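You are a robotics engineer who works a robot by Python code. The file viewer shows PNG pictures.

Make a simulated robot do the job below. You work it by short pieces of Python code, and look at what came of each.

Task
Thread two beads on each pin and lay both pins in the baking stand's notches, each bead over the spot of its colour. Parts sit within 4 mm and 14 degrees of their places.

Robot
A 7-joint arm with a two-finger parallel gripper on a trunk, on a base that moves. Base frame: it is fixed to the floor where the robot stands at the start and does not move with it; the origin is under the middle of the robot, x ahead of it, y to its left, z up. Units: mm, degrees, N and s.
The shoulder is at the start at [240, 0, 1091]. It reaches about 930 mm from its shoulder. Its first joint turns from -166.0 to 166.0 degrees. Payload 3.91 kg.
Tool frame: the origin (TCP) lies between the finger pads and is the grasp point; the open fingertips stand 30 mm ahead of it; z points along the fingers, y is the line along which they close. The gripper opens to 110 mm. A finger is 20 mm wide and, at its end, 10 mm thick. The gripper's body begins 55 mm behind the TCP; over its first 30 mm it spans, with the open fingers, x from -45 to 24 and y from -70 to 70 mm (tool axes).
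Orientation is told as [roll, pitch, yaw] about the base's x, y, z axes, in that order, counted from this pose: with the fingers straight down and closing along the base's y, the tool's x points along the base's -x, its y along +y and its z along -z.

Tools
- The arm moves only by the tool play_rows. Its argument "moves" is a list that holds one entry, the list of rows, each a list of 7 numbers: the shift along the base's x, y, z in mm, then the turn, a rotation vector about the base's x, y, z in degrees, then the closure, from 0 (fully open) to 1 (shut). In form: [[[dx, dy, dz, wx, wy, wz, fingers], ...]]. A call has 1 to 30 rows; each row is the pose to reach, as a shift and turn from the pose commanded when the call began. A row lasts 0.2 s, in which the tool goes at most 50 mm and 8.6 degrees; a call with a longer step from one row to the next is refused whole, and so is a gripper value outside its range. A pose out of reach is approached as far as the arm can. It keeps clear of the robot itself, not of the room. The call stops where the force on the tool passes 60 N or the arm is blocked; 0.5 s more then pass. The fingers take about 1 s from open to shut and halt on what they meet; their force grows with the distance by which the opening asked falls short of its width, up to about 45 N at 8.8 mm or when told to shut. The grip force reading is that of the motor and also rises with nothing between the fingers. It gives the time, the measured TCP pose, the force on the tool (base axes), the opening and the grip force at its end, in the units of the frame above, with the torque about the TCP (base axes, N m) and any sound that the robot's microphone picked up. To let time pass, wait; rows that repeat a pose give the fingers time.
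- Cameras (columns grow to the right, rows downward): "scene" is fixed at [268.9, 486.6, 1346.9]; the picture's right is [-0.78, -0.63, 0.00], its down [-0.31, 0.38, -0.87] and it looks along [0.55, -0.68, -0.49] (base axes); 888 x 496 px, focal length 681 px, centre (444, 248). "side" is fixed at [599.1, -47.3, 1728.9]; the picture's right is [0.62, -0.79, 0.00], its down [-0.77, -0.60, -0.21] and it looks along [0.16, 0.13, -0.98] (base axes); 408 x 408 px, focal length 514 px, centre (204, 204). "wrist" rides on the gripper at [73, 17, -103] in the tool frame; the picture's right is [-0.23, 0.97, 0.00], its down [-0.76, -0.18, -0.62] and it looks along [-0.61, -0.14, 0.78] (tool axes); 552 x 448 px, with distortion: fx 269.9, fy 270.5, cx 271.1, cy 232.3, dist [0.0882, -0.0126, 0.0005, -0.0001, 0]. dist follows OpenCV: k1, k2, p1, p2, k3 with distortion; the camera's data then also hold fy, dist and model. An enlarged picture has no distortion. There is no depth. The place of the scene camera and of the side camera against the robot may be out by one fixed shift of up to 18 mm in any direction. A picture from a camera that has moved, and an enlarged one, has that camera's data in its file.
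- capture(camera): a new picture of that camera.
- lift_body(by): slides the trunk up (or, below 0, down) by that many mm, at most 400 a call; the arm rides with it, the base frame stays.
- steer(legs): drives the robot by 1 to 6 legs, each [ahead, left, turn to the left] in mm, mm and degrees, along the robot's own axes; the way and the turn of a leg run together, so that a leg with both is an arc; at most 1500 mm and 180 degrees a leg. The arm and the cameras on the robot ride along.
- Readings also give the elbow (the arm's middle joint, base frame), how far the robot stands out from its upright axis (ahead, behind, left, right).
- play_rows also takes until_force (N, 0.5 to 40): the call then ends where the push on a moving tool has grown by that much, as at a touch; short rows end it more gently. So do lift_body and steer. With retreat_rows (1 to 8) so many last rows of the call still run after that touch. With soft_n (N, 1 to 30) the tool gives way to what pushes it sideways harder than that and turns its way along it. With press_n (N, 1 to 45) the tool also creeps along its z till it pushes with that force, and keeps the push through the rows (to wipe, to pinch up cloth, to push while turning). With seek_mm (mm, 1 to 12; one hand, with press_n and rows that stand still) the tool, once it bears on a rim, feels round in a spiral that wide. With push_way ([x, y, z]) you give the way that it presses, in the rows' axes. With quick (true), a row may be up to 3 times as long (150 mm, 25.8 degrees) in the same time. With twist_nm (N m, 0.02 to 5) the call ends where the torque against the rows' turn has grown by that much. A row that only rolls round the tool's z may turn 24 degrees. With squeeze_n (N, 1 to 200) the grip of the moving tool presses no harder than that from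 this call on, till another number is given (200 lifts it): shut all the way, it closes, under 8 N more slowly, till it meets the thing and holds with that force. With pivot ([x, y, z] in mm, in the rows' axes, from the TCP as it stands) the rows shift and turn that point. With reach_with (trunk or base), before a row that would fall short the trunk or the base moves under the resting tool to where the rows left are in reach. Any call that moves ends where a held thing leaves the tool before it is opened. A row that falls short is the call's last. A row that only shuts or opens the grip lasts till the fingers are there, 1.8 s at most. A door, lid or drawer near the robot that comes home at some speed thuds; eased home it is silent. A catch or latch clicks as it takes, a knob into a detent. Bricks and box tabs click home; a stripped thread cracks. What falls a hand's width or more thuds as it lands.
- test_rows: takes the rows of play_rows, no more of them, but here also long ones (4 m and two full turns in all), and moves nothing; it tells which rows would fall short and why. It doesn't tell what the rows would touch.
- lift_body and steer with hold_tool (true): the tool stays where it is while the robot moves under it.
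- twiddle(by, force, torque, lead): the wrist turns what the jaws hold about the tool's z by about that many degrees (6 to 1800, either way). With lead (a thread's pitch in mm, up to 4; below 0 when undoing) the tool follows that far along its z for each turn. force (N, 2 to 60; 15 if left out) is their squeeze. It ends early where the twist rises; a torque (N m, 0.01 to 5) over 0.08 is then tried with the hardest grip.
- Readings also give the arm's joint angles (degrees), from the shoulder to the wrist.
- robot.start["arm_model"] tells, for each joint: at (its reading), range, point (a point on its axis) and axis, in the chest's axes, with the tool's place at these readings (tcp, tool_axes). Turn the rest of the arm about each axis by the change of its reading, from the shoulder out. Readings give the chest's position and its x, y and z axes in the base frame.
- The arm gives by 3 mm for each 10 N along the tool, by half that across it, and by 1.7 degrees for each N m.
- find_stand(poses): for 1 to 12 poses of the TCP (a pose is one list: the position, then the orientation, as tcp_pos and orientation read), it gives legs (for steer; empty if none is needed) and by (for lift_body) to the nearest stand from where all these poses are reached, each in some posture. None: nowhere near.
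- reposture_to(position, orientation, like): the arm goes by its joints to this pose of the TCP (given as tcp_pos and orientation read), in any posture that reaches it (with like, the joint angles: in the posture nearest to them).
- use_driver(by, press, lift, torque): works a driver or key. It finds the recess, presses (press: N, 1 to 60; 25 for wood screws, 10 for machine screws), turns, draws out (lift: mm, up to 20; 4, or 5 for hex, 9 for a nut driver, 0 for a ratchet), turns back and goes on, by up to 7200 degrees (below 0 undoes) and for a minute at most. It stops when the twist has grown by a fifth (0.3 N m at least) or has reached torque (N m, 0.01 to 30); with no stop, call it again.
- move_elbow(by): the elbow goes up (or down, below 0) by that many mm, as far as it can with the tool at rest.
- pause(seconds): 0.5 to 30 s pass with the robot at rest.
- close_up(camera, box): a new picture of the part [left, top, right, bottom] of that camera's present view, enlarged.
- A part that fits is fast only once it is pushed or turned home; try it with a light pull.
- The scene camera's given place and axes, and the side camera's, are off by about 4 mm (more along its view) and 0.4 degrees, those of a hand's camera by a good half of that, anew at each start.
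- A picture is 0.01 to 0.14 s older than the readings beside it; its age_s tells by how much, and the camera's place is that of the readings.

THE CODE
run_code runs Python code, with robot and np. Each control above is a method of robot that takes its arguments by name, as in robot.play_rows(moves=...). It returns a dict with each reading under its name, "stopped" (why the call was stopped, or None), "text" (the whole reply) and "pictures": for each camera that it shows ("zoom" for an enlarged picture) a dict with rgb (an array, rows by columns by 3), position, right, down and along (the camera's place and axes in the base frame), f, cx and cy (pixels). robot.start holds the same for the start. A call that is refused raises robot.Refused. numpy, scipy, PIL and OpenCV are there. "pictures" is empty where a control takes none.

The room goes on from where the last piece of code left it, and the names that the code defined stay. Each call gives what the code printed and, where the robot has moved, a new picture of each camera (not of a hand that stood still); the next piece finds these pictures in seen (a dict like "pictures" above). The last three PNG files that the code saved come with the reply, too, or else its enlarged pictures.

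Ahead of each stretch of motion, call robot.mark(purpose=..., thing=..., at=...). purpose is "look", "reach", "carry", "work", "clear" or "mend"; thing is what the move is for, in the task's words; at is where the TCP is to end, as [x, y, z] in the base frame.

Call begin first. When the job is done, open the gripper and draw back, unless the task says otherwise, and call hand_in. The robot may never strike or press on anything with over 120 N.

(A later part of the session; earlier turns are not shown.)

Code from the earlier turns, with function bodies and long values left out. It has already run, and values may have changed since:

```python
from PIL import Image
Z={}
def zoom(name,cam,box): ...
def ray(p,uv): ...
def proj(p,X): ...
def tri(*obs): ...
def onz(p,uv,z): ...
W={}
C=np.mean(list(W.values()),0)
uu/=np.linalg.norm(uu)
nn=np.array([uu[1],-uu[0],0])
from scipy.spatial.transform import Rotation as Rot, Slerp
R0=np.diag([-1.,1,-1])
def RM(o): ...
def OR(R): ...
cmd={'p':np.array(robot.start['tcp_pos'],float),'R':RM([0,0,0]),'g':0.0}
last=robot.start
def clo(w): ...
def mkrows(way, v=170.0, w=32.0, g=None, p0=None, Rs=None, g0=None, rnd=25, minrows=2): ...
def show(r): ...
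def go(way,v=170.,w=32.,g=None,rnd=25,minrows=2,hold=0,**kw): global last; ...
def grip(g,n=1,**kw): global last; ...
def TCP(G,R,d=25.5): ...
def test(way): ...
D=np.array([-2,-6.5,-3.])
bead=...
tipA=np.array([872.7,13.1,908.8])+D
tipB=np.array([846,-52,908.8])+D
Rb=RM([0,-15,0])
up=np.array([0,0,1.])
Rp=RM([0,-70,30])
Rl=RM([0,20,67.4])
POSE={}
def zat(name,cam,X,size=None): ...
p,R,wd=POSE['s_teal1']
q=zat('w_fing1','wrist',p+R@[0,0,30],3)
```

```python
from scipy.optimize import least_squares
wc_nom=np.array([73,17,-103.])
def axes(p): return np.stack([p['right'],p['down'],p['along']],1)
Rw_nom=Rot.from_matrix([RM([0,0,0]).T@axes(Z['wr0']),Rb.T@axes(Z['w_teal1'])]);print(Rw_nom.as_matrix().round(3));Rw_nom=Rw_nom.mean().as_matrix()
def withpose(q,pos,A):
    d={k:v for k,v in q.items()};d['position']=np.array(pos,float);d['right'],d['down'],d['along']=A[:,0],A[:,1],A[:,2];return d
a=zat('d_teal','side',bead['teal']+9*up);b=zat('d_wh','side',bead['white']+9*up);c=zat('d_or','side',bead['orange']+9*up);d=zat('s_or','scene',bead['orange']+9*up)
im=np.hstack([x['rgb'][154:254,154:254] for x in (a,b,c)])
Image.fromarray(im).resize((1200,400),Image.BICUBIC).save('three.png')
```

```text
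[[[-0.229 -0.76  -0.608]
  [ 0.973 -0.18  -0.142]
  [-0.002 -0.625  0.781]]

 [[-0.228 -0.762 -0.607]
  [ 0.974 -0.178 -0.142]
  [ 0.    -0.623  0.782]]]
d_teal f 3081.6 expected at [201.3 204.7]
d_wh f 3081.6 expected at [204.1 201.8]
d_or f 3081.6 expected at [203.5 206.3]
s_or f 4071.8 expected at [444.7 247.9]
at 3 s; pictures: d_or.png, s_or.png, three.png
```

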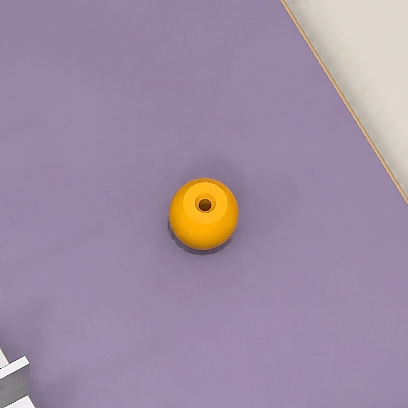

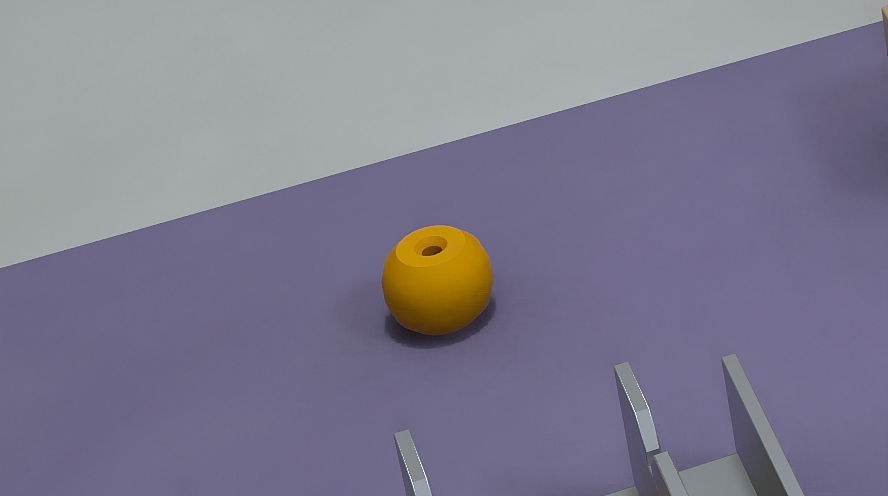

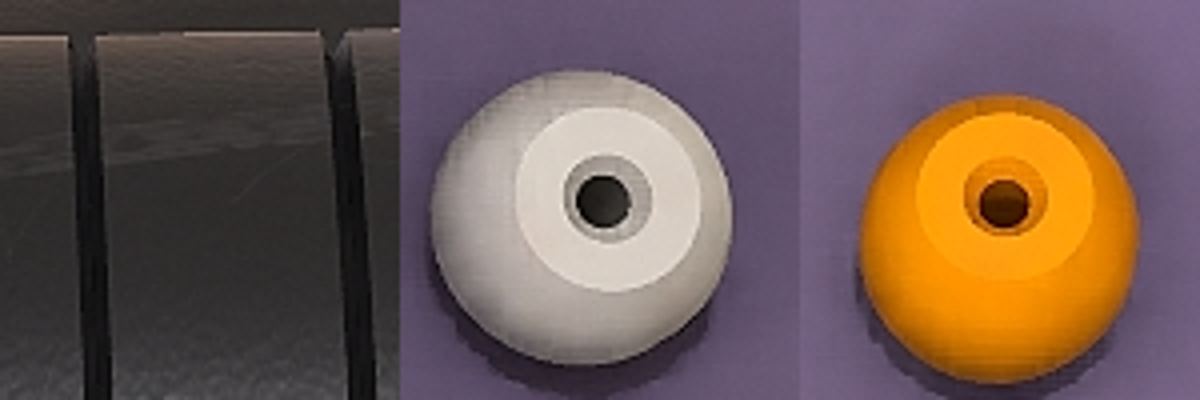

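```python
STOP={}   # stop -> (p,R)
PIC={}    # picture -> (camera, stop)
OBS=[]    # (picture, point, uv, sigma px)
PT={}     # point -> initial guess ; names starting with '@' ride with the tool
PRI=[]    # (function of points -> residual)
FING=[]   # (picture, sx, sy, width, uv, sigma)
def addstop(name):
    q=robot.capture(camera='wrist')['pictures']['wrist']
    Rc=axes(q)@Rw_nom.T
    R=Rot.from_matrix([RM(last['orientation']),Rc]).mean().as_matrix()
    pc=q['position']-R@wc_nom
    STOP[name]=((np.array(last['tcp_pos'])+pc+cmd['p'])/3,R)
    print(name,'read',last['tcp_pos'],'cam',pc.round(1),'cmd',cmd['p'].round(1),OR(R))
STOP['0']=((np.array(robot.start['tcp_pos'])+Z['wr0']['position']-R0@wc_nom)/2,RM([0,0,0]))
addstop('1')
for n in Z:
    PIC[n]=('wrist' if n[0]=='w' else 'side' if n[:2] in('sd','d_') else 'scene','1' if n[1]=='_' else '0')
def ob(pt,guess,*l,s=1.0):
    if pt not in PT: PT[pt]=np.array(guess,float)
    for pic,uv in l: OBS.append((pic,pt,np.array(uv,float),s))
ob('teal',bead['teal'],('s_teal1',(442.5,318.5)),('w_teal1',(272,224.5)),('wr0',(182.5,385)))
ob('white',bead['white'],('s_teal1',(112.5,196.5)),('w_wh1',(276,229.5)),('d_wh',(154+208/4-.5,154+199/4-.5)))
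ob('orange',bead['orange'],('s_or',(431,245.7)),('d_or',(154+206/4-.5,154+196/4-.5)))
ob('red',bead['red'],('sc_red',(442.2,208.2)),('sd_red',(200.5,199)))
ob('k1',[866,46,821],('sc_pins',(241,391)),('sd_pins',(62,92)),('w_blk1',(433,252)),s=1.5)
ob('k1b',[866,46,791],('sc_pins',(251,466)),('sd_pins',(56,110)),('w_blk1',(331,117)),s=1.5)
ob('k2',[903,31,821],('sc_pins',(202,328)),('sd_pins',(146,45)),s=1.5)
ob('k3',[816,-73,821],('sc_pins',(618,282)),('sd_pins',(228,367)),s=1.5)
ob('k4',[853,-88,821],('sc_pins',(571,225)),('sd_pins',(314,318)),s=1.5)
ob('holeA',[873,11,821],('sc_hole',(230+168/3-.5,150+368/3-.5)),('sd_pins',(141.5,130.5)),('w_blk1',(184,317)),s=1.5)
ob('holeB',[846,-53,821],('sc_hole',(230+1044/3-.5,150+119/3-.5)),('sd_pins',(232.5,279)),s=1.5)
ob('matc',[593,-92,792],('sc_matc',(655,400)),('wr0',(245,71)),s=1.5)
ob('tipA0',tipA,('sc_pins',(282,104)),('sd_pins',(167,64)))
ob('tipB0',tipB,('sc_pins',(494,51)),('sd_pins',(268,227)))
for n,a,b in [('or',(382,340),(132,198)),('wh',(350,242),(219,152)),('red',(493.5,195),(264.5,230)),('teal',(531,288.5),(177,277))]:
    ob('spot_'+n,C,('sc_stand',a),('sd_stand',b))
for n,a,k,b in [('Lf',(174,180),'sd_st1',(681,75)),('Ln',(224,386),'sd_st1',(50,403)),('1f',(244,142),'sd_st1',(758,188)),('1n',(302,341),'sd_st1',(121,520)),('Mf',(391,97),'sd_st1',(921,466)),('Mn',(461,287),'sd_st1',(281,804)),('3f',(531,54),'sd_st2',(862,403)),('3n',(612,237),'sd_st2',(219,747)),('Rf',(600,48),'sd_st2',(944,558)),('Rn',(686,226),'sd_st2',(304,904))]:
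    ob('W'+n,W[n],('sc_stand',a),(k,np.array(b)/2.5-0.5),s=1.5)
PRI.append(lambda P:[(P[a][2]-P[b][2]-d)/0.15 for a,b,d in [('teal','white',0),('teal','red',0),('teal','orange',0),('k1','holeA',0),('k1','holeB',0),('k1','k2',0),('k1','k3',0),('k1','k4',0),('matc','k1b',0),('tipA0','tipB0',0)]])
FING+=[('w_fing1',1,-1,50.7,(134,207),2),('w_fing1',-1,-1,50.7,(169,293),2),('w_fing1',1,1,50.7,(431,144),2),('s_teal1',-1,-1,50.7,(461,137),2),('s_teal1',1,-1,50.7,(525,182),2),('sc_grip',-1,-1,110,(458,289),2),('sc_grip',1,-1,110,(524,305),2)]
CAL={}
def rv(x): return Rot.from_rotvec(x,degrees=True).as_matrix()
def calpic(name,cal=None,pose=None):
    cal=cal or CAL;q=Z[name];cam,st=PIC[name]
    if cam=='wrist':
        p,R=pose or cal['stops'][st]
        return withpose(q,p+R@(wc_nom+cal['wp']),R@cal['wR']@Rw_nom)
    return withpose(q,q['position']+cal['D']+cal[cam+'p'],cal[cam+'R']@axes(q))
def toolpic(name): return calpic(name,pose=(np.zeros(3),np.eye(3)))
def BA(verbose=True):
    sn=list(STOP);pn=list(PT)
    def unpack(x):
        cal={'D':x[0:3],'scenep':x[3:6],'sceneR':rv(x[6:9]),'sidep':x[9:12],'sideR':rv(x[12:15]),'wp':x[15:18],'wR':rv(x[18:21]),'fg':x[21:23]}
        k=23;cal['stops']={}
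        for s in sn:
            cal['stops'][s]=(STOP[s][0]+x[k:k+3],rv(x[k+3:k+6])@STOP[s][1]);k+=6
        cal['P']={n:x[k+3*i:k+3*i+3] for i,n in enumerate(pn)}
        return cal
    sig=np.array([10]*3+[3]*3+[.3]*3+[3]*3+[.3]*3+[1.7]*3+[.2]*3+[.7,.7]+([.5]*3+[.08]*3)*len(sn))
    def res(x,det=False):
        cal=unpack(x);out=[x[:len(sig)]/sig];cache={};dd=[]
        def cp(n):
            if n not in cache: cache[n]=calpic(n,cal)
            return cache[n]
        for pic,pt,uv,s in OBS:
            X=cal['P'][pt]
            if pt[0]=='@':
                p,R=cal['stops'][PIC[pic][1]];X=p+R@X
            e=(proj(cp(pic),X)-uv)/s;out.append(e);dd.append((pic,pt,e))
        for pic,sx,sy,w,uv,s in FING:
            p,R=cal['stops'][PIC[pic][1]]
            e=(proj(cp(pic),p+R@[sx*(10+cal['fg'][0]),sy*(w/2+1+cal['fg'][1]),30])-uv)/s;out.append(e);dd.append((pic,'fing',e))
        for f in PRI: out.append(np.ravel(f(cal['P'])))
        return dd if det else np.concatenate(out)
    x0=np.concatenate([np.zeros(len(sig))]+[PT[n] for n in pn])
    s=least_squares(res,x0,method='trf',max_nfev=15)
    CAL.update(unpack(s.x))
    sd=np.sqrt(np.diag(np.linalg.pinv(s.jac.T@s.jac)))[len(sig):].reshape(-1,3)
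    for n in pn: PT[n]=CAL['P'][n].copy()
    print('cost',round(s.cost,1),'big',[(a,b,e.round(1)) for a,b,e in res(s.x,True) if abs(e).max()>2])
    if verbose:
        print(s.x[:23].round(2))
        for n,e in zip(pn,sd): print(n,PT[n].round(1),e.round(1))
    for n in sn[-3:]: print('stop',n,CAL['stops'][n][0].round(1),OR(CAL['stops'][n][1]))
import time;t=time.time();BA();print(time.time()-t)
```

```text
1 read [744.2, -138.4, 867.5] cam [ 745.4 -136.9  865.6] cmd [ 742.9 -138.8  867.6] [ -0.03 -14.97   0.02]
cost 9.1 big []
[-1.690e+00 -1.027e+01 -7.120e+00  5.200e-01 -9.800e-01 -3.600e-01
 -1.400e-01 -1.000e-02 -2.000e-02 -6.700e-01  6.000e-02 -2.800e-01
  5.000e-02 -1.000e-02  1.900e-01 -1.400e-01 -9.600e-01  2.180e+00
  4.000e-02  4.000e-02  4.000e-02 -3.300e-01  2.300e-01]
teal [ 748.1 -141.3  807.3] [0.7 0.5 0.8]
white [ 842.6 -132.   807.3] [1.  0.7 0.8]
orange [917.6 128.4 807.3] [1.3 1.  0.8]
red [745.8  85.3 807.3] [1.  0.9 0.8]
k1 [861.7  36.7 819. ] [1.1 0.9 0.8]
k1b [862.1  36.7 789.2] [1.2 0.9 0.9]
k2 [898.4  21.9 819. ] [1.2 0.9 0.8]
k3 [812.5 -82.4 819. ] [1.  0.8 0.8]
k4 [849.  -97.6 819. ] [1.1 0.8 0.8]
holeA [869.1   2.1 819.1] [1.1 0.8 0.8]
holeB [842.3 -62.7 819. ] [1.  0.8 0.8]
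matc [ 590.2 -102.   789.2] [0.7 0.8 0.9]
tipA0 [868.5   3.8 905.2] [1.1 0.9 0.8]
tipB0 [842.  -61.1 905.2] [1.  0.8 0.8]
spot_or [800.1 220.6 793.2] [1.3 1.1 1.1]
spot_wh [840.8 203.9 793.3] [1.4 1.1 1.1]
spot_red [824.8 165.1 793.3] [1.3 1.  1.1]
spot_teal [784.1 181.8 793.3] [1.2 1.1 1.1]
WLf [877.6 233.6 817.1] [1.5 1.2 1.1]
WLn [794.9 267.8 817.3] [1.4 1.2 1.1]
W1f [869.9 214.6 822.8] [1.5 1.2 1.1]
W1n [787.  248.6 823.6] [1.4 1.2 1.1]
WMf [853.8 175.8 822.8] [1.4 1.1 1.1]
WMn [771.  209.9 823.4] [1.3 1.1 1.1]
W3f [837.8 137.1 822.8] [1.3 1.  1.1]
W3n [755.2 171.2 822.7] [1.2 1.1 1.1]
WRf [829.9 118.1 817.1] [1.2 1.  1.1]
WRn [747.3 152.  817.5] [1.1 1.1 1.1]
stop 0 [ 464.8 -207.  1045. ] [ 0.01 -0.01 -0.  ]
stop 1 [ 744.2 -138.   866.6] [-4.000e-02 -1.495e+01  1.000e-02]
0.7036910057067871
at 3 s; pictures: none, as the robot has not moved
```

```python
D=np.array([-4,-9.2,-2.8])
for n in bead: bead[n]=PT[n]-9*up
off=np.array([1.0,0.6,-0.9])
robot.mark(purpose='reach',thing='teal bead',at=[float(x) for x in TCP(bead['teal'],Rb)])
r=go([(TCP(bead['teal'],Rb)-off,Rb)],v=60)
addstop('2')
def shot(name,X,size=None):
    cam={'w':'wrist','s':'scene','d':'side'}[name[0]]
    q=zat(name,cam,X,size);PIC[name]=(cam,list(STOP)[-1]);return q
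shot('w_teal2',bead['teal'],4);shot('s_teal2',bead['teal']+10*up)
```

```text
{'stopped': None, 'clock': 4.5, 'tcp_pos': [740.1, -140.8, 823.9], 'orientation': [0.0, -15.0, 0.0], 'contact_force': [-0.7, 0.5, -0.7], 'wrist_torque': [-0.03, -0.01, 0.05], 'gripper_width': 51.4, 'grip_force': 0.0, 'joint angles': [72.3, 85.8, -97.3, 109.2, -105.9, 72.7, -140.6], 'elbow': [380.7, -330.4, 1060.6]}
cmd [ 740.5 -141.9  823.8] [  0. -15.   0.]
2 read [740.1, -140.8, 823.9] cam [ 741.4 -140.5  823.3] cmd [ 740.5 -141.9  823.8] [ -0.04 -14.96  -0.02]
w_teal2 f 1086.3 expected at [275.9 221.3]
s_teal2 f 4071.8 expected at [442.5 249.5]
at 5 s; pictures: scene, wrist, side, w_teal2.png, s_teal2.png
```

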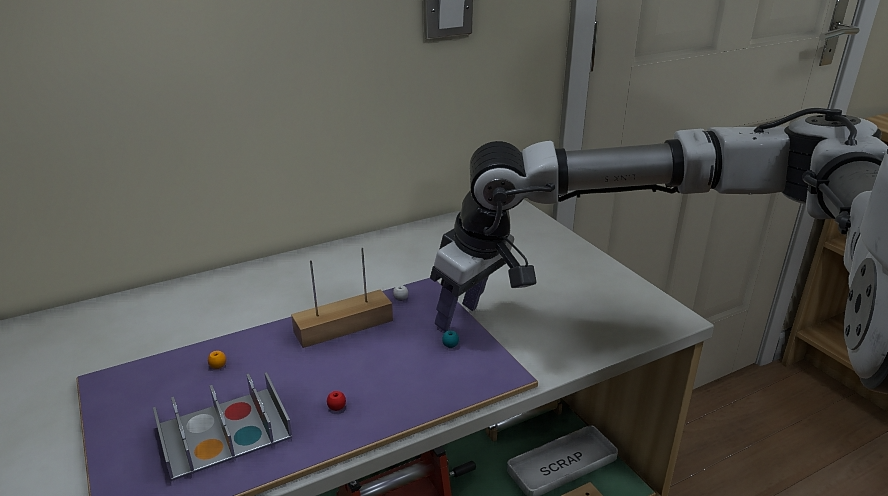

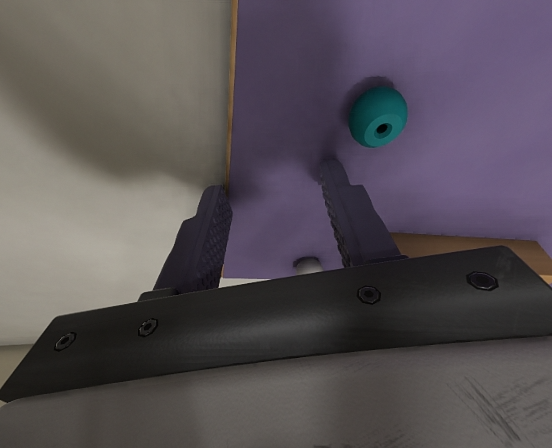

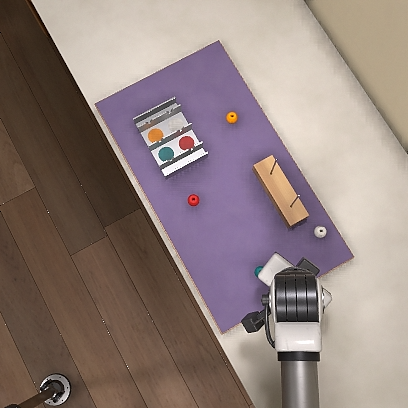

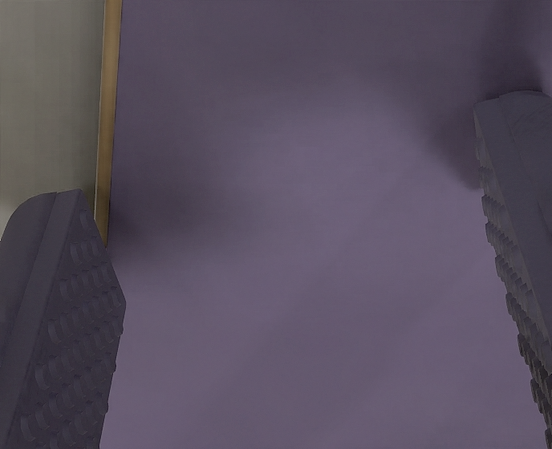

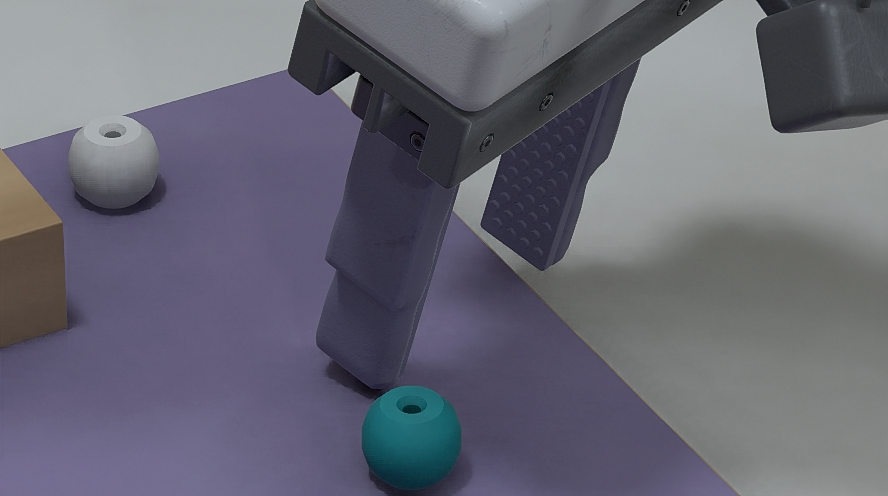

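```python
X=onz(calpic('s_teal2'),(411.5,404.5),807.3);print(X)
shot('w_teal2b',X);shot('w_wh2',PT['white'])
for n in ('red','orange','white'): print(n,proj(seen['scene'],PT[n]-D).round(1))
dif=np.abs(seen['scene']['rgb'].astype(int)-robot.start['pictures']['scene']['rgb']).max(2)
Image.fromarray(np.clip(dif*4,0,255).astype(np.uint8)).save('dif.png')
```

```text
[717.  -90.9 807.3]
w_teal2b f 1655.4 expected at [280.4 218.8]
w_wh2 f 1631.9 expected at [275.6 225.1]
red [336.6 394.7]
orange [217.4 354.2]
white [400.9 288. ]
at 5 s; pictures: w_teal2b.png, w_wh2.png, dif.png
```

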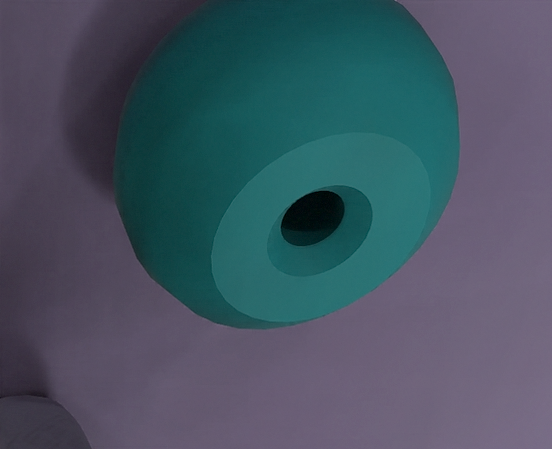

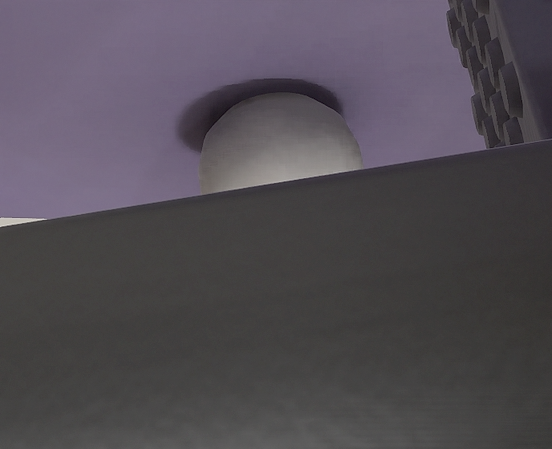

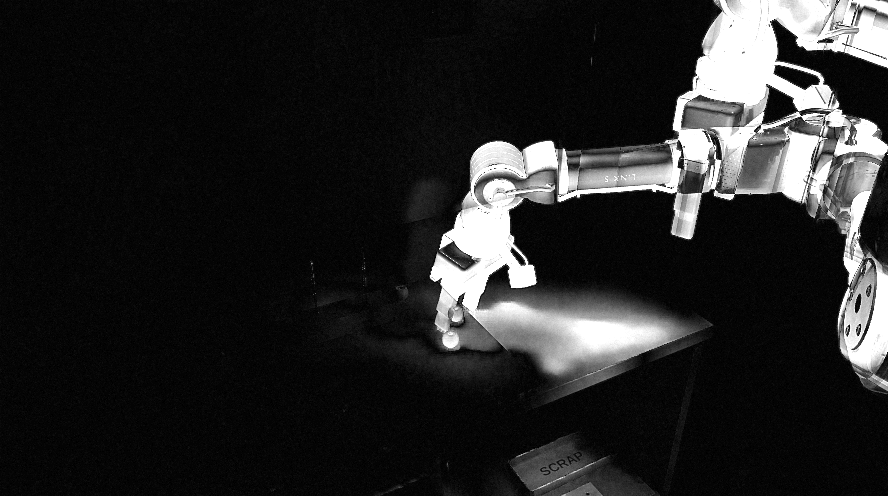

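```python
ob('teal2',X,('s_teal2',(411.5,404.5)),('w_teal2b',(319.5,230.5)))
ob('white',0,('s_teal2',(112.5,130.5)))
ob('k3',0,('s_teal2',(62,223)),s=1.5)
PRI.append(lambda P:[(P['teal2'][2]-P['teal'][2])/0.1])
FING+=[('s_teal2',-1,-1,50.7,(480,225),2),('s_teal2',1,-1,50.7,(543,271),2)]
BA(False);print(PT['teal2'],PT['matc'],CAL['wp'])
off=CAL['stops']['2'][0]-cmd['p'];print(off)
bead['teal']=PT['teal2']-9*up
tg=TCP(bead['teal'],Rb)-off
robot.mark(purpose='mend',thing='teal bead',at=[float(x) for x in tg])
r=go([(cmd['p']+32*up,Rb),(tg+32*up,Rb),(tg,Rb)],v=80,rnd=14)
addstop('3')
shot('w_teal3',bead['teal']+3*up,4);shot('s_teal3',bead['teal']+10*up)
```

```text
cost 9.5 big []
stop 0 [ 464.8 -207.  1045. ] [ 0.01 -0.01 -0.  ]
stop 1 [ 744.3 -137.9  866.7] [-4.000e-02 -1.495e+01  1.000e-02]
stop 2 [ 740.6 -141.2  823.6] [-4.000e-02 -1.496e+01 -1.000e-02]
[717.01492067 -90.66809385 807.3662335 ] [ 590.32806198 -101.80629183  789.22792054] [-0.12343486 -1.03504914  2.31770946]
[ 0.03018611  0.65371676 -0.2033106 ]
{'stopped': None, 'clock': 6.8, 'tcp_pos': [710.0, -91.0, 823.5], 'orientation': [0.0, -14.9, 0.0], 'contact_force': [0.4, -0.1, 0.9], 'wrist_torque': [0.02, -0.03, -0.01], 'gripper_width': 51.4, 'grip_force': 0.0, 'joint angles': [71.4, 85.7, -98.4, 117.7, -109.0, 74.6, -131.0], 'elbow': [385.8, -328.2, 1062.8]}
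cmd [710.4 -91.3 823.2] [  0. -15.   0.]
3 read [710.0, -91.0, 823.5] cam [710.6 -89.8 823.7] cmd [710.4 -91.3 823.2] [ -0.02 -14.89   0.08]
w_teal3 f 1086.3 expected at [274.1 221.9]
s_teal3 f 4071.8 expected at [446.6 245.5]
at 7 s; pictures: scene, wrist, side, w_teal3.png, s_teal3.png
```

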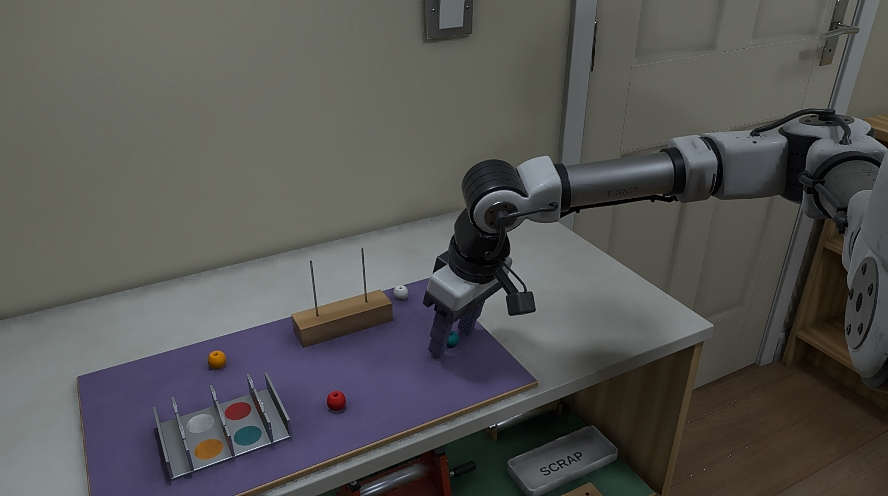

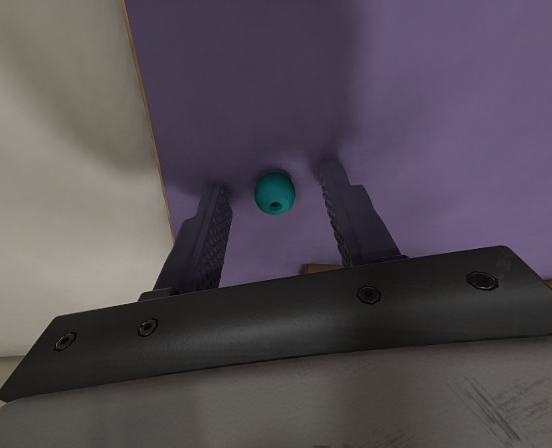

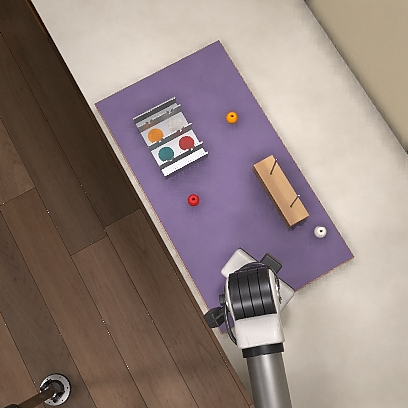

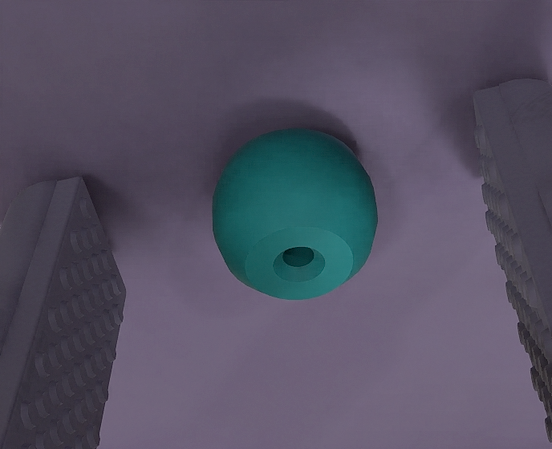

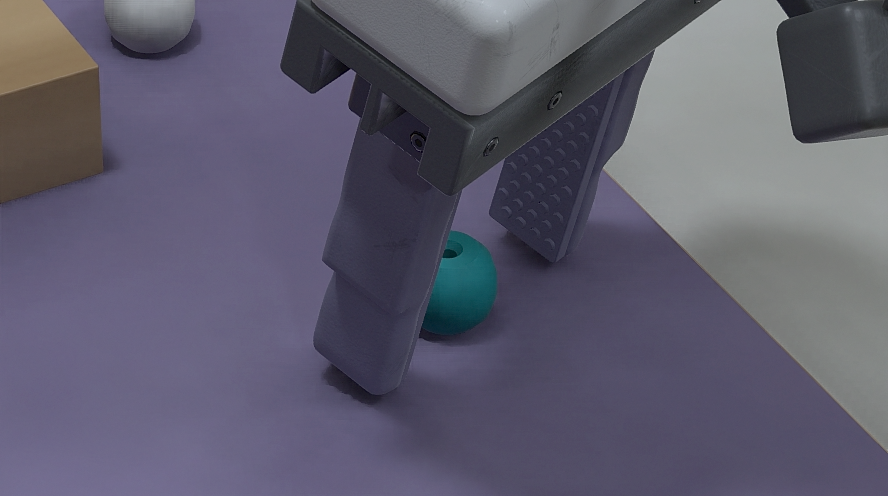

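```python
ob('teal2',0,('w_teal3',(298.7,264)))
FING+=[('s_teal3',-1,-1,50.7,(488,214),2),('s_teal3',1,-1,50.7,(554,263),2)]
robot.mark(purpose='reach',thing='teal bead',at=[float(x) for x in cmd['p']])
grip(1.0,squeeze_n=18)
shot('w_teal4',bead['teal']+3*up);shot('s_tips4',(PT['tipA0']+PT['tipB0'])/2-30*up);shot('d_tips4',(PT['tipA0']+PT['tipB0'])/2-40*up)
for n in('tipA0','tipB0'): print(n,proj(calpic('s_tips4'),PT[n]).round(1),proj(calpic('d_tips4'),PT[n]).round(1))
```

```text
{'stopped': None, 'clock': 8.8, 'tcp_pos': [710.0, -90.9, 823.5], 'orientation': [0.0, -14.9, 0.0], 'contact_force': [-0.7, 0.2, -1.2], 'wrist_torque': [0.01, 0.03, -0.02], 'gripper_width': 21.3, 'grip_force': 16.3, 'joint angles': [71.4, 85.7, -98.4, 117.6, -109.0, 74.6, -131.0], 'elbow': [385.8, -328.2, 1062.8]}
w_teal4 f 1623.5 expected at [278.8 224.8]
s_tips4 f 4071.8 expected at [444.5 245.1]
d_tips4 f 3081.6 expected at [204.3 201.6]
tipA0 [275.2 162.3] [161.1  61.1]
tipB0 [582.3  85.6] [294.7 276.2]
at 9 s; pictures: scene, wrist, side, w_teal4.png, s_tips4.png, d_tips4.png
```

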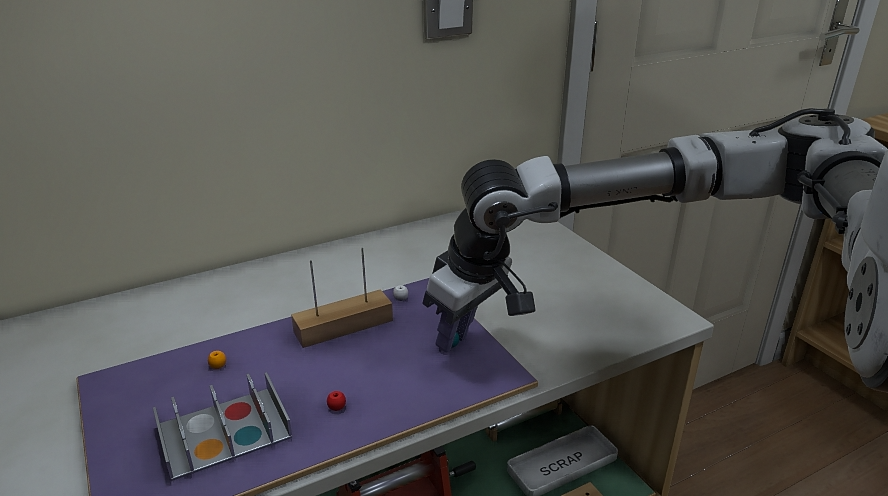

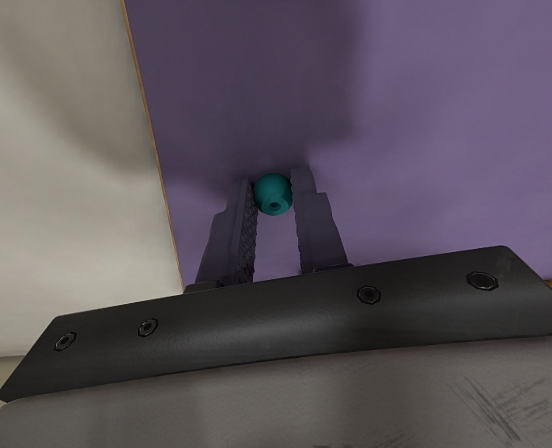

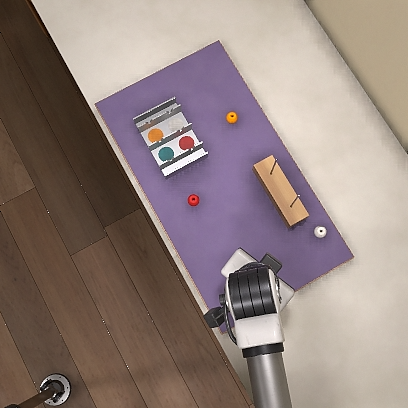

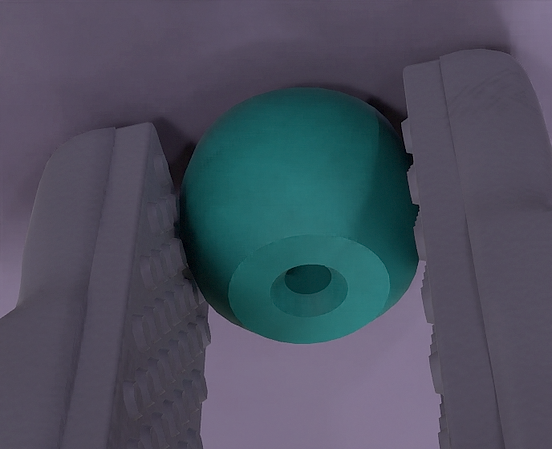

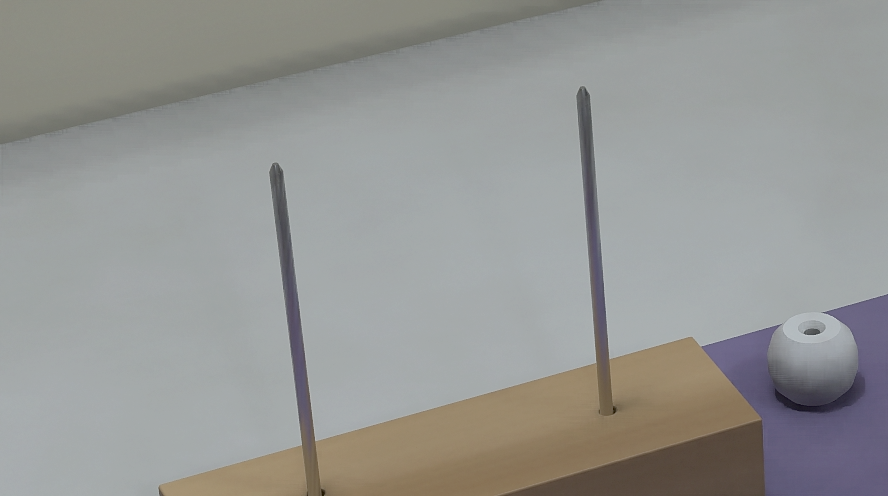

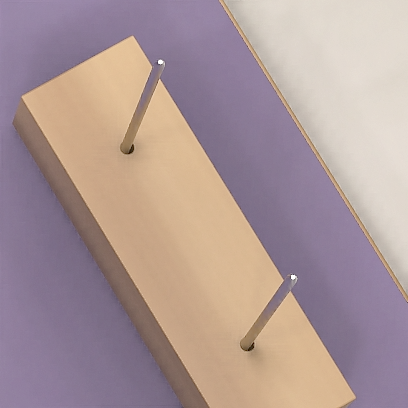

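```python
OBS[:]=[o for o in OBS if o[1] not in('tipA0','tipB0')]
ob('tipA0',0,('s_tips4',(275.3,163.5)),('d_tips4',(160.8,61.5)))
ob('tipB0',0,('s_tips4',(582.3,87)),('d_tips4',(293.3,277.2)))
BA(False)
X=onz(calpic('w_teal4'),(309,290),PT['teal2'][2]);p,R=CAL['stops']['3']
top_t=R.T@(X-p);print(X,top_t,PT['tipB0'],PT['holeB'])
off=p-cmd['p'];print(off)
BH=18.2
tg=PT['tipB0']+(11+BH)*up-Rb@top_t-off
robot.mark(purpose='carry',thing='teal bead',at=[float(x) for x in tg])
mid=cmd['p']*0.45+tg*0.55;mid[2]=tg[2]+8
r=go([(cmd['p']+35*up,Rb),(mid,Rb),(tg,Rb)],v=130,rnd=22,hold=2)
addstop('5')
shot('w_5',PT['tipB0']+13*up,5);shot('s_5',PT['tipB0']+5*up)
p,R=STOP['5'];CAL['stops']['5']=STOP['5']
for n in('w_5','s_5'): print(n,proj(calpic(n),PT['tipB0']).round(1),proj(calpic(n),p+R@top_t).round(1))
```

```text
cost 10.3 big []
stop 1 [ 744.5 -137.7  866.7] [-4.000e-02 -1.495e+01  1.000e-02]
stop 2 [ 740.7 -141.   823.6] [-4.000e-02 -1.496e+01 -1.000e-02]
stop 3 [710.1 -91.1 823.5] [ -0.03 -14.89   0.08]
[717.3 -91.  807.3] [-2.78941254  0.08861207 17.51728703] [842.17943969 -60.41955594 905.10851216] [842.77694588 -62.31241079 819.02607597]
[-0.28203663  0.23159342  0.31157633]
{'stopped': None, 'clock': 11.7, 'tcp_pos': [835.0, -59.8, 949.4], 'orientation': [0.0, -14.9, 0.0], 'contact_force': [-0.4, 1.6, -0.7], 'wrist_torque': [0.03, 0.02, 0.0], 'gripper_width': 20.3, 'grip_force': 14.6, 'joint angles': [52.7, 94.5, -86.0, 92.5, -95.0, 82.4, -139.5], 'elbow': [485.6, -266.1, 1122.2]}
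cmd [835.2 -60.7 950.2] [  0. -15.   0.]
5 read [835.0, -59.8, 949.4] cam [836.5 -57.8 949.3] cmd [835.2 -60.7 950.2] [ -0.03 -14.87   0.  ]
w_5 f 1358.7 expected at [274.5 223.7]
s_5 f 4071.8 expected at [443.7 250. ]
w_5 [292.7 153.2] [318.8 335.9]
s_5 [445.  266.4] [432.2 152.8]
at 12 s; pictures: scene, wrist, side, w_5.png, s_5.png
```

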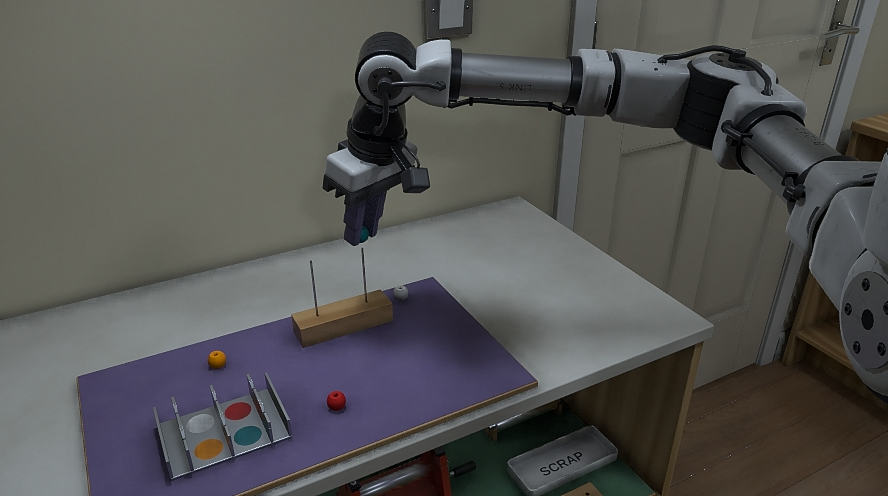

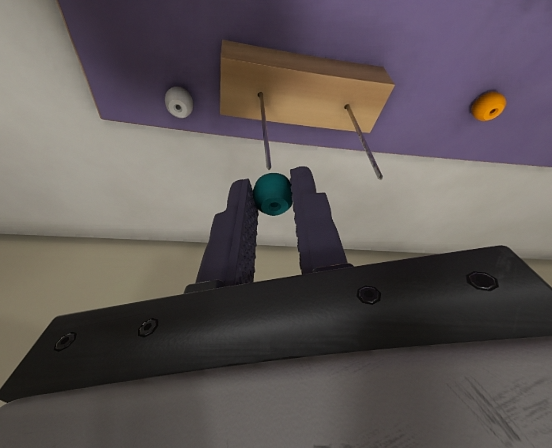

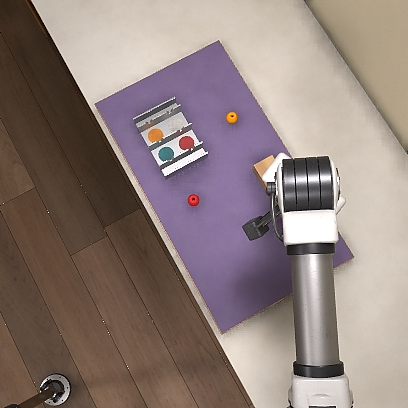

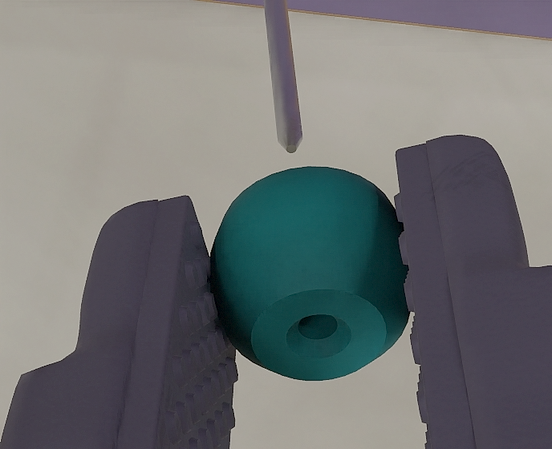

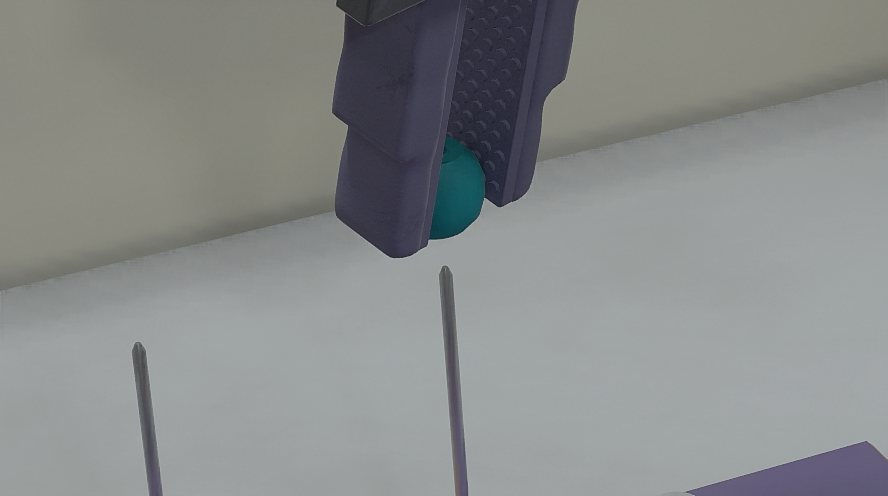

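```python
for n,k in(('w_5a','tipA0'),('w_5w','white'),('w_5o','orange')):
    shot(n,PT[k]);print(proj(calpic(n),PT[k]).round(1))
```

```text
w_5a f 1637.7 expected at [279.8 226. ]
[311.  233.3]
w_5w f 1666.4 expected at [272.2 219.7]
[288.8 223.4]
w_5o f 1678.8 expected at [282.6 221.1]
[307.4 223.7]
at 12 s; pictures: w_5a.png, w_5w.png, w_5o.png
```

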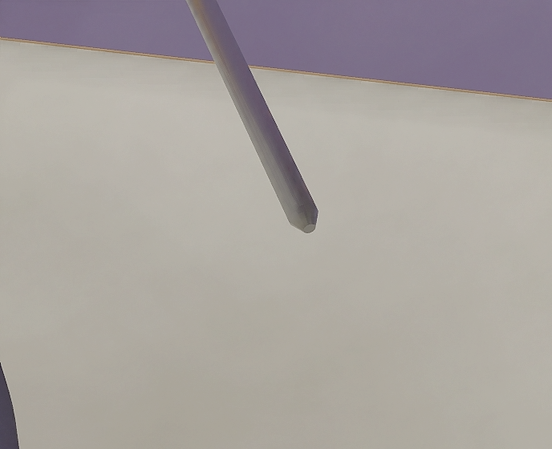

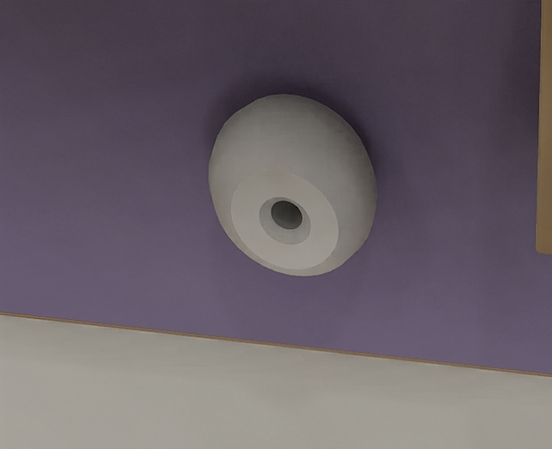

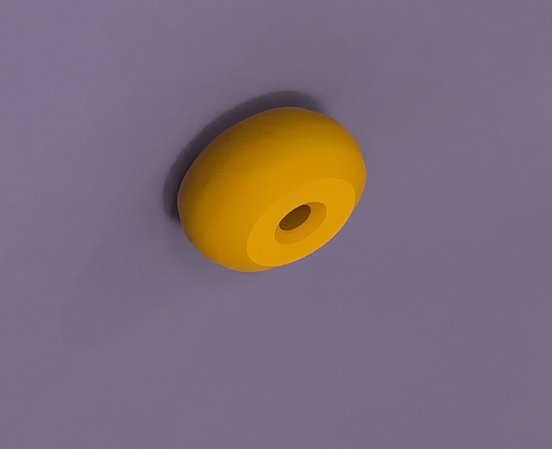

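```python
ob('tipA0',0,('w_5a',(308.3,228.5)));ob('tipB0',0,('w_5',(291,149.5)));ob('white',0,('w_5w',(284.5,220.7)));ob('orange',0,('w_5o',(300.7,222.7)))
BA(False)
X=onz(calpic('w_teal4'),(309,290),PT['teal2'][2]);p,R=CAL['stops']['3']
top_t=R.T@(X-p);p,R=CAL['stops']['5']
top=p+R@top_t;d=PT['tipB0']-top;print(top_t,top,PT['tipB0'],d, p-cmd['p'])
assert np.abs(d[:2]).max()<2
tg=cmd['p']+d-10*up
robot.mark(purpose='work',thing='teal bead onto the pin',at=[float(x) for x in tg])
r=go([(cmd['p']+[d[0],d[1],-5],Rb),(tg,Rb)],v=20,rnd=2,hold=3,until_force=12)
print(r['text'])
addstop('6')
shot('w_6',PT['tipB0']-10*up,4);shot('s_6',PT['tipB0']-35*up)
```

```text
cost 11.2 big []
stop 2 [ 740.6 -141.   823.6] [-4.000e-02 -1.496e+01 -1.000e-02]
stop 3 [710.  -91.1 823.5] [ -0.03 -14.89   0.08]
stop 5 [835.7 -59.3 949.8] [  0.   -14.87   0.02]
[-2.84461929e+00  7.47119002e-03  1.75250375e+01] [842.98337409 -59.31192188 933.62470887] [841.89938462 -60.33503577 905.16951063] [ -1.08398947  -1.02311389 -28.45519825] [ 0.50380977  1.41731615 -0.36232899]
{'stopped': None, 'clock': 14.8, 'tcp_pos': [835.0, -60.2, 912.3], 'orientation': [0.0, -14.9, 0.0], 'contact_force': [-0.5, -0.4, -0.2], 'wrist_torque': [0.01, 0.0, -0.01], 'gripper_width': 20.3, 'grip_force': 14.2, 'joint angles': [53.1, 91.9, -89.0, 93.4, -97.8, 79.6, -138.9], 'elbow': [482.7, -269.4, 1104.1]}
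cmd [834.1 -61.8 911.7] [  0. -15.   0.]
clock: 14.8
tcp_pos: [835.0, -60.2, 912.3]
orientation: [0.0, -14.9, 0.0]
contact_force: [-0.5, -0.4, -0.2]
mean force: [-0.21, 0.17, -0.22]
wrist_torque: [0.01, 0.0, -0.01]
gripper_width: 20.3
grip_force: 14.2
joint angles: [53.1, 91.9, -89.0, 93.4, -97.8, 79.6, -138.9]
elbow: [482.7, -269.4, 1104.1]
joints allow a turn about the tool's z of: [330.0, -30.0]
trunk travel left (down, up): [-606.0, 76.0]
robot x, y, heading: [0.5, 0.8, 0.1]
stands out: [863.0, 340.0, 340.0, 340.0]
chest position: [139.9, 0.1, 1090.6]
chest axes: [[1.0, 0.0, 0.0], [0.0, 1.0, 0.0], [0.0, 0.0, 1.0]]
6 read [835.0, -60.2, 912.3] cam [834.  -59.9 912.3] cmd [834.1 -61.8 911.7] [-3.000e-02 -1.487e+01  1.000e-02]
w_6 f 1086.3 expected at [275.5 222. ]
s_6 f 4071.8 expected at [442.9 244.8]
at 15 s; pictures: scene, wrist, side, w_6.png, s_6.png
```

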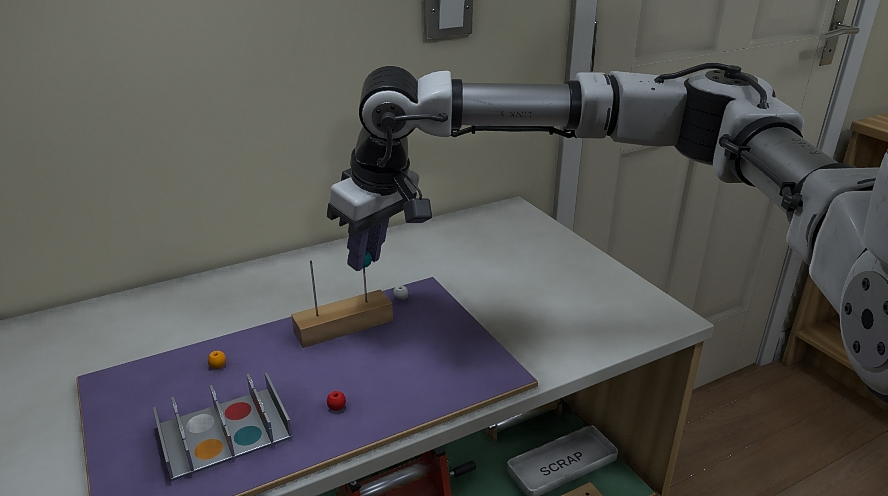

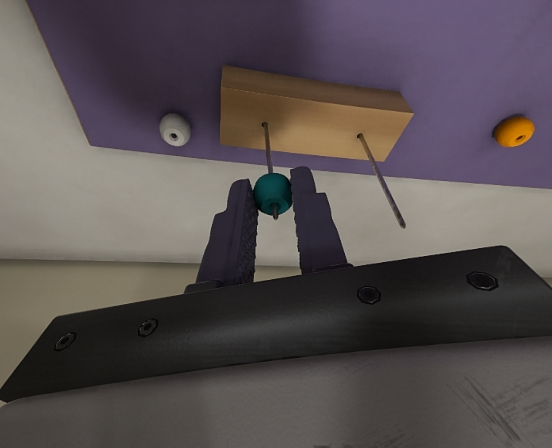

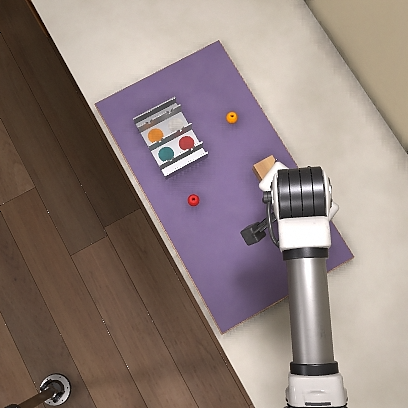

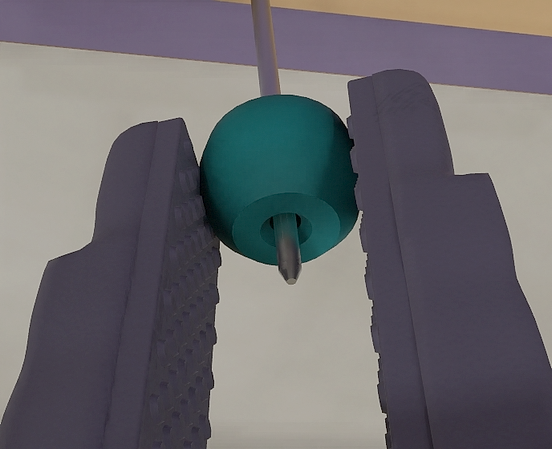

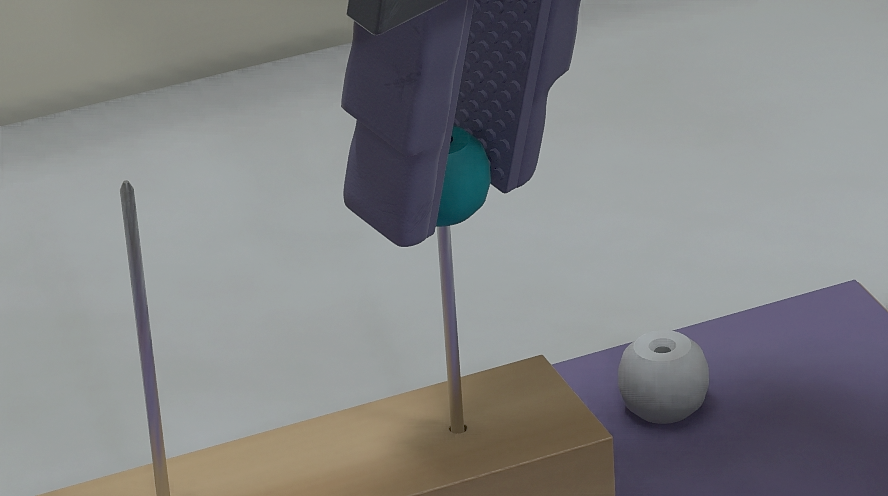

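```python
off=np.array([0.4,1.4,0.2])
tg=PT['holeB']+(BH+2.2)*up-Rb@top_t-off
print(tg)
robot.mark(purpose='work',thing='teal bead down the pin',at=[float(x) for x in tg])
r=go([(tg,Rb)],v=22,hold=4,until_force=6)
print(r.get('mean force'))
addstop('7')
shot('w_7',PT['holeB']+15*up,4);shot('s_7',PT['holeB']+35*up)
```

```text
[834.82333273 -63.72671632 855.53296767]
{'stopped': None, 'clock': 18.8, 'tcp_pos': [835.6, -64.1, 855.7], 'orientation': [0.0, -14.9, 0.0], 'contact_force': [-0.5, 0.9, 0.2], 'wrist_torque': [0.01, -0.01, -0.02], 'gripper_width': 20.3, 'grip_force': 14.8, 'joint angles': [53.1, 88.0, -93.5, 92.7, -102.0, 75.2, -138.7], 'elbow': [481.8, -263.1, 1077.3]}
cmd [834.8 -63.7 855.5] [  0. -15.   0.]
[0.02, 0.46, -0.07]
7 read [835.6, -64.1, 855.7] cam [835.3 -63.4 854.8] cmd [834.8 -63.7 855.5] [-5.000e-02 -1.488e+01  1.000e-02]
w_7 f 1086.3 expected at [275.9 224.4]
s_7 f 4071.8 expected at [445.3 247.1]
at 19 s; pictures: scene, wrist, side, w_7.png, s_7.png
```

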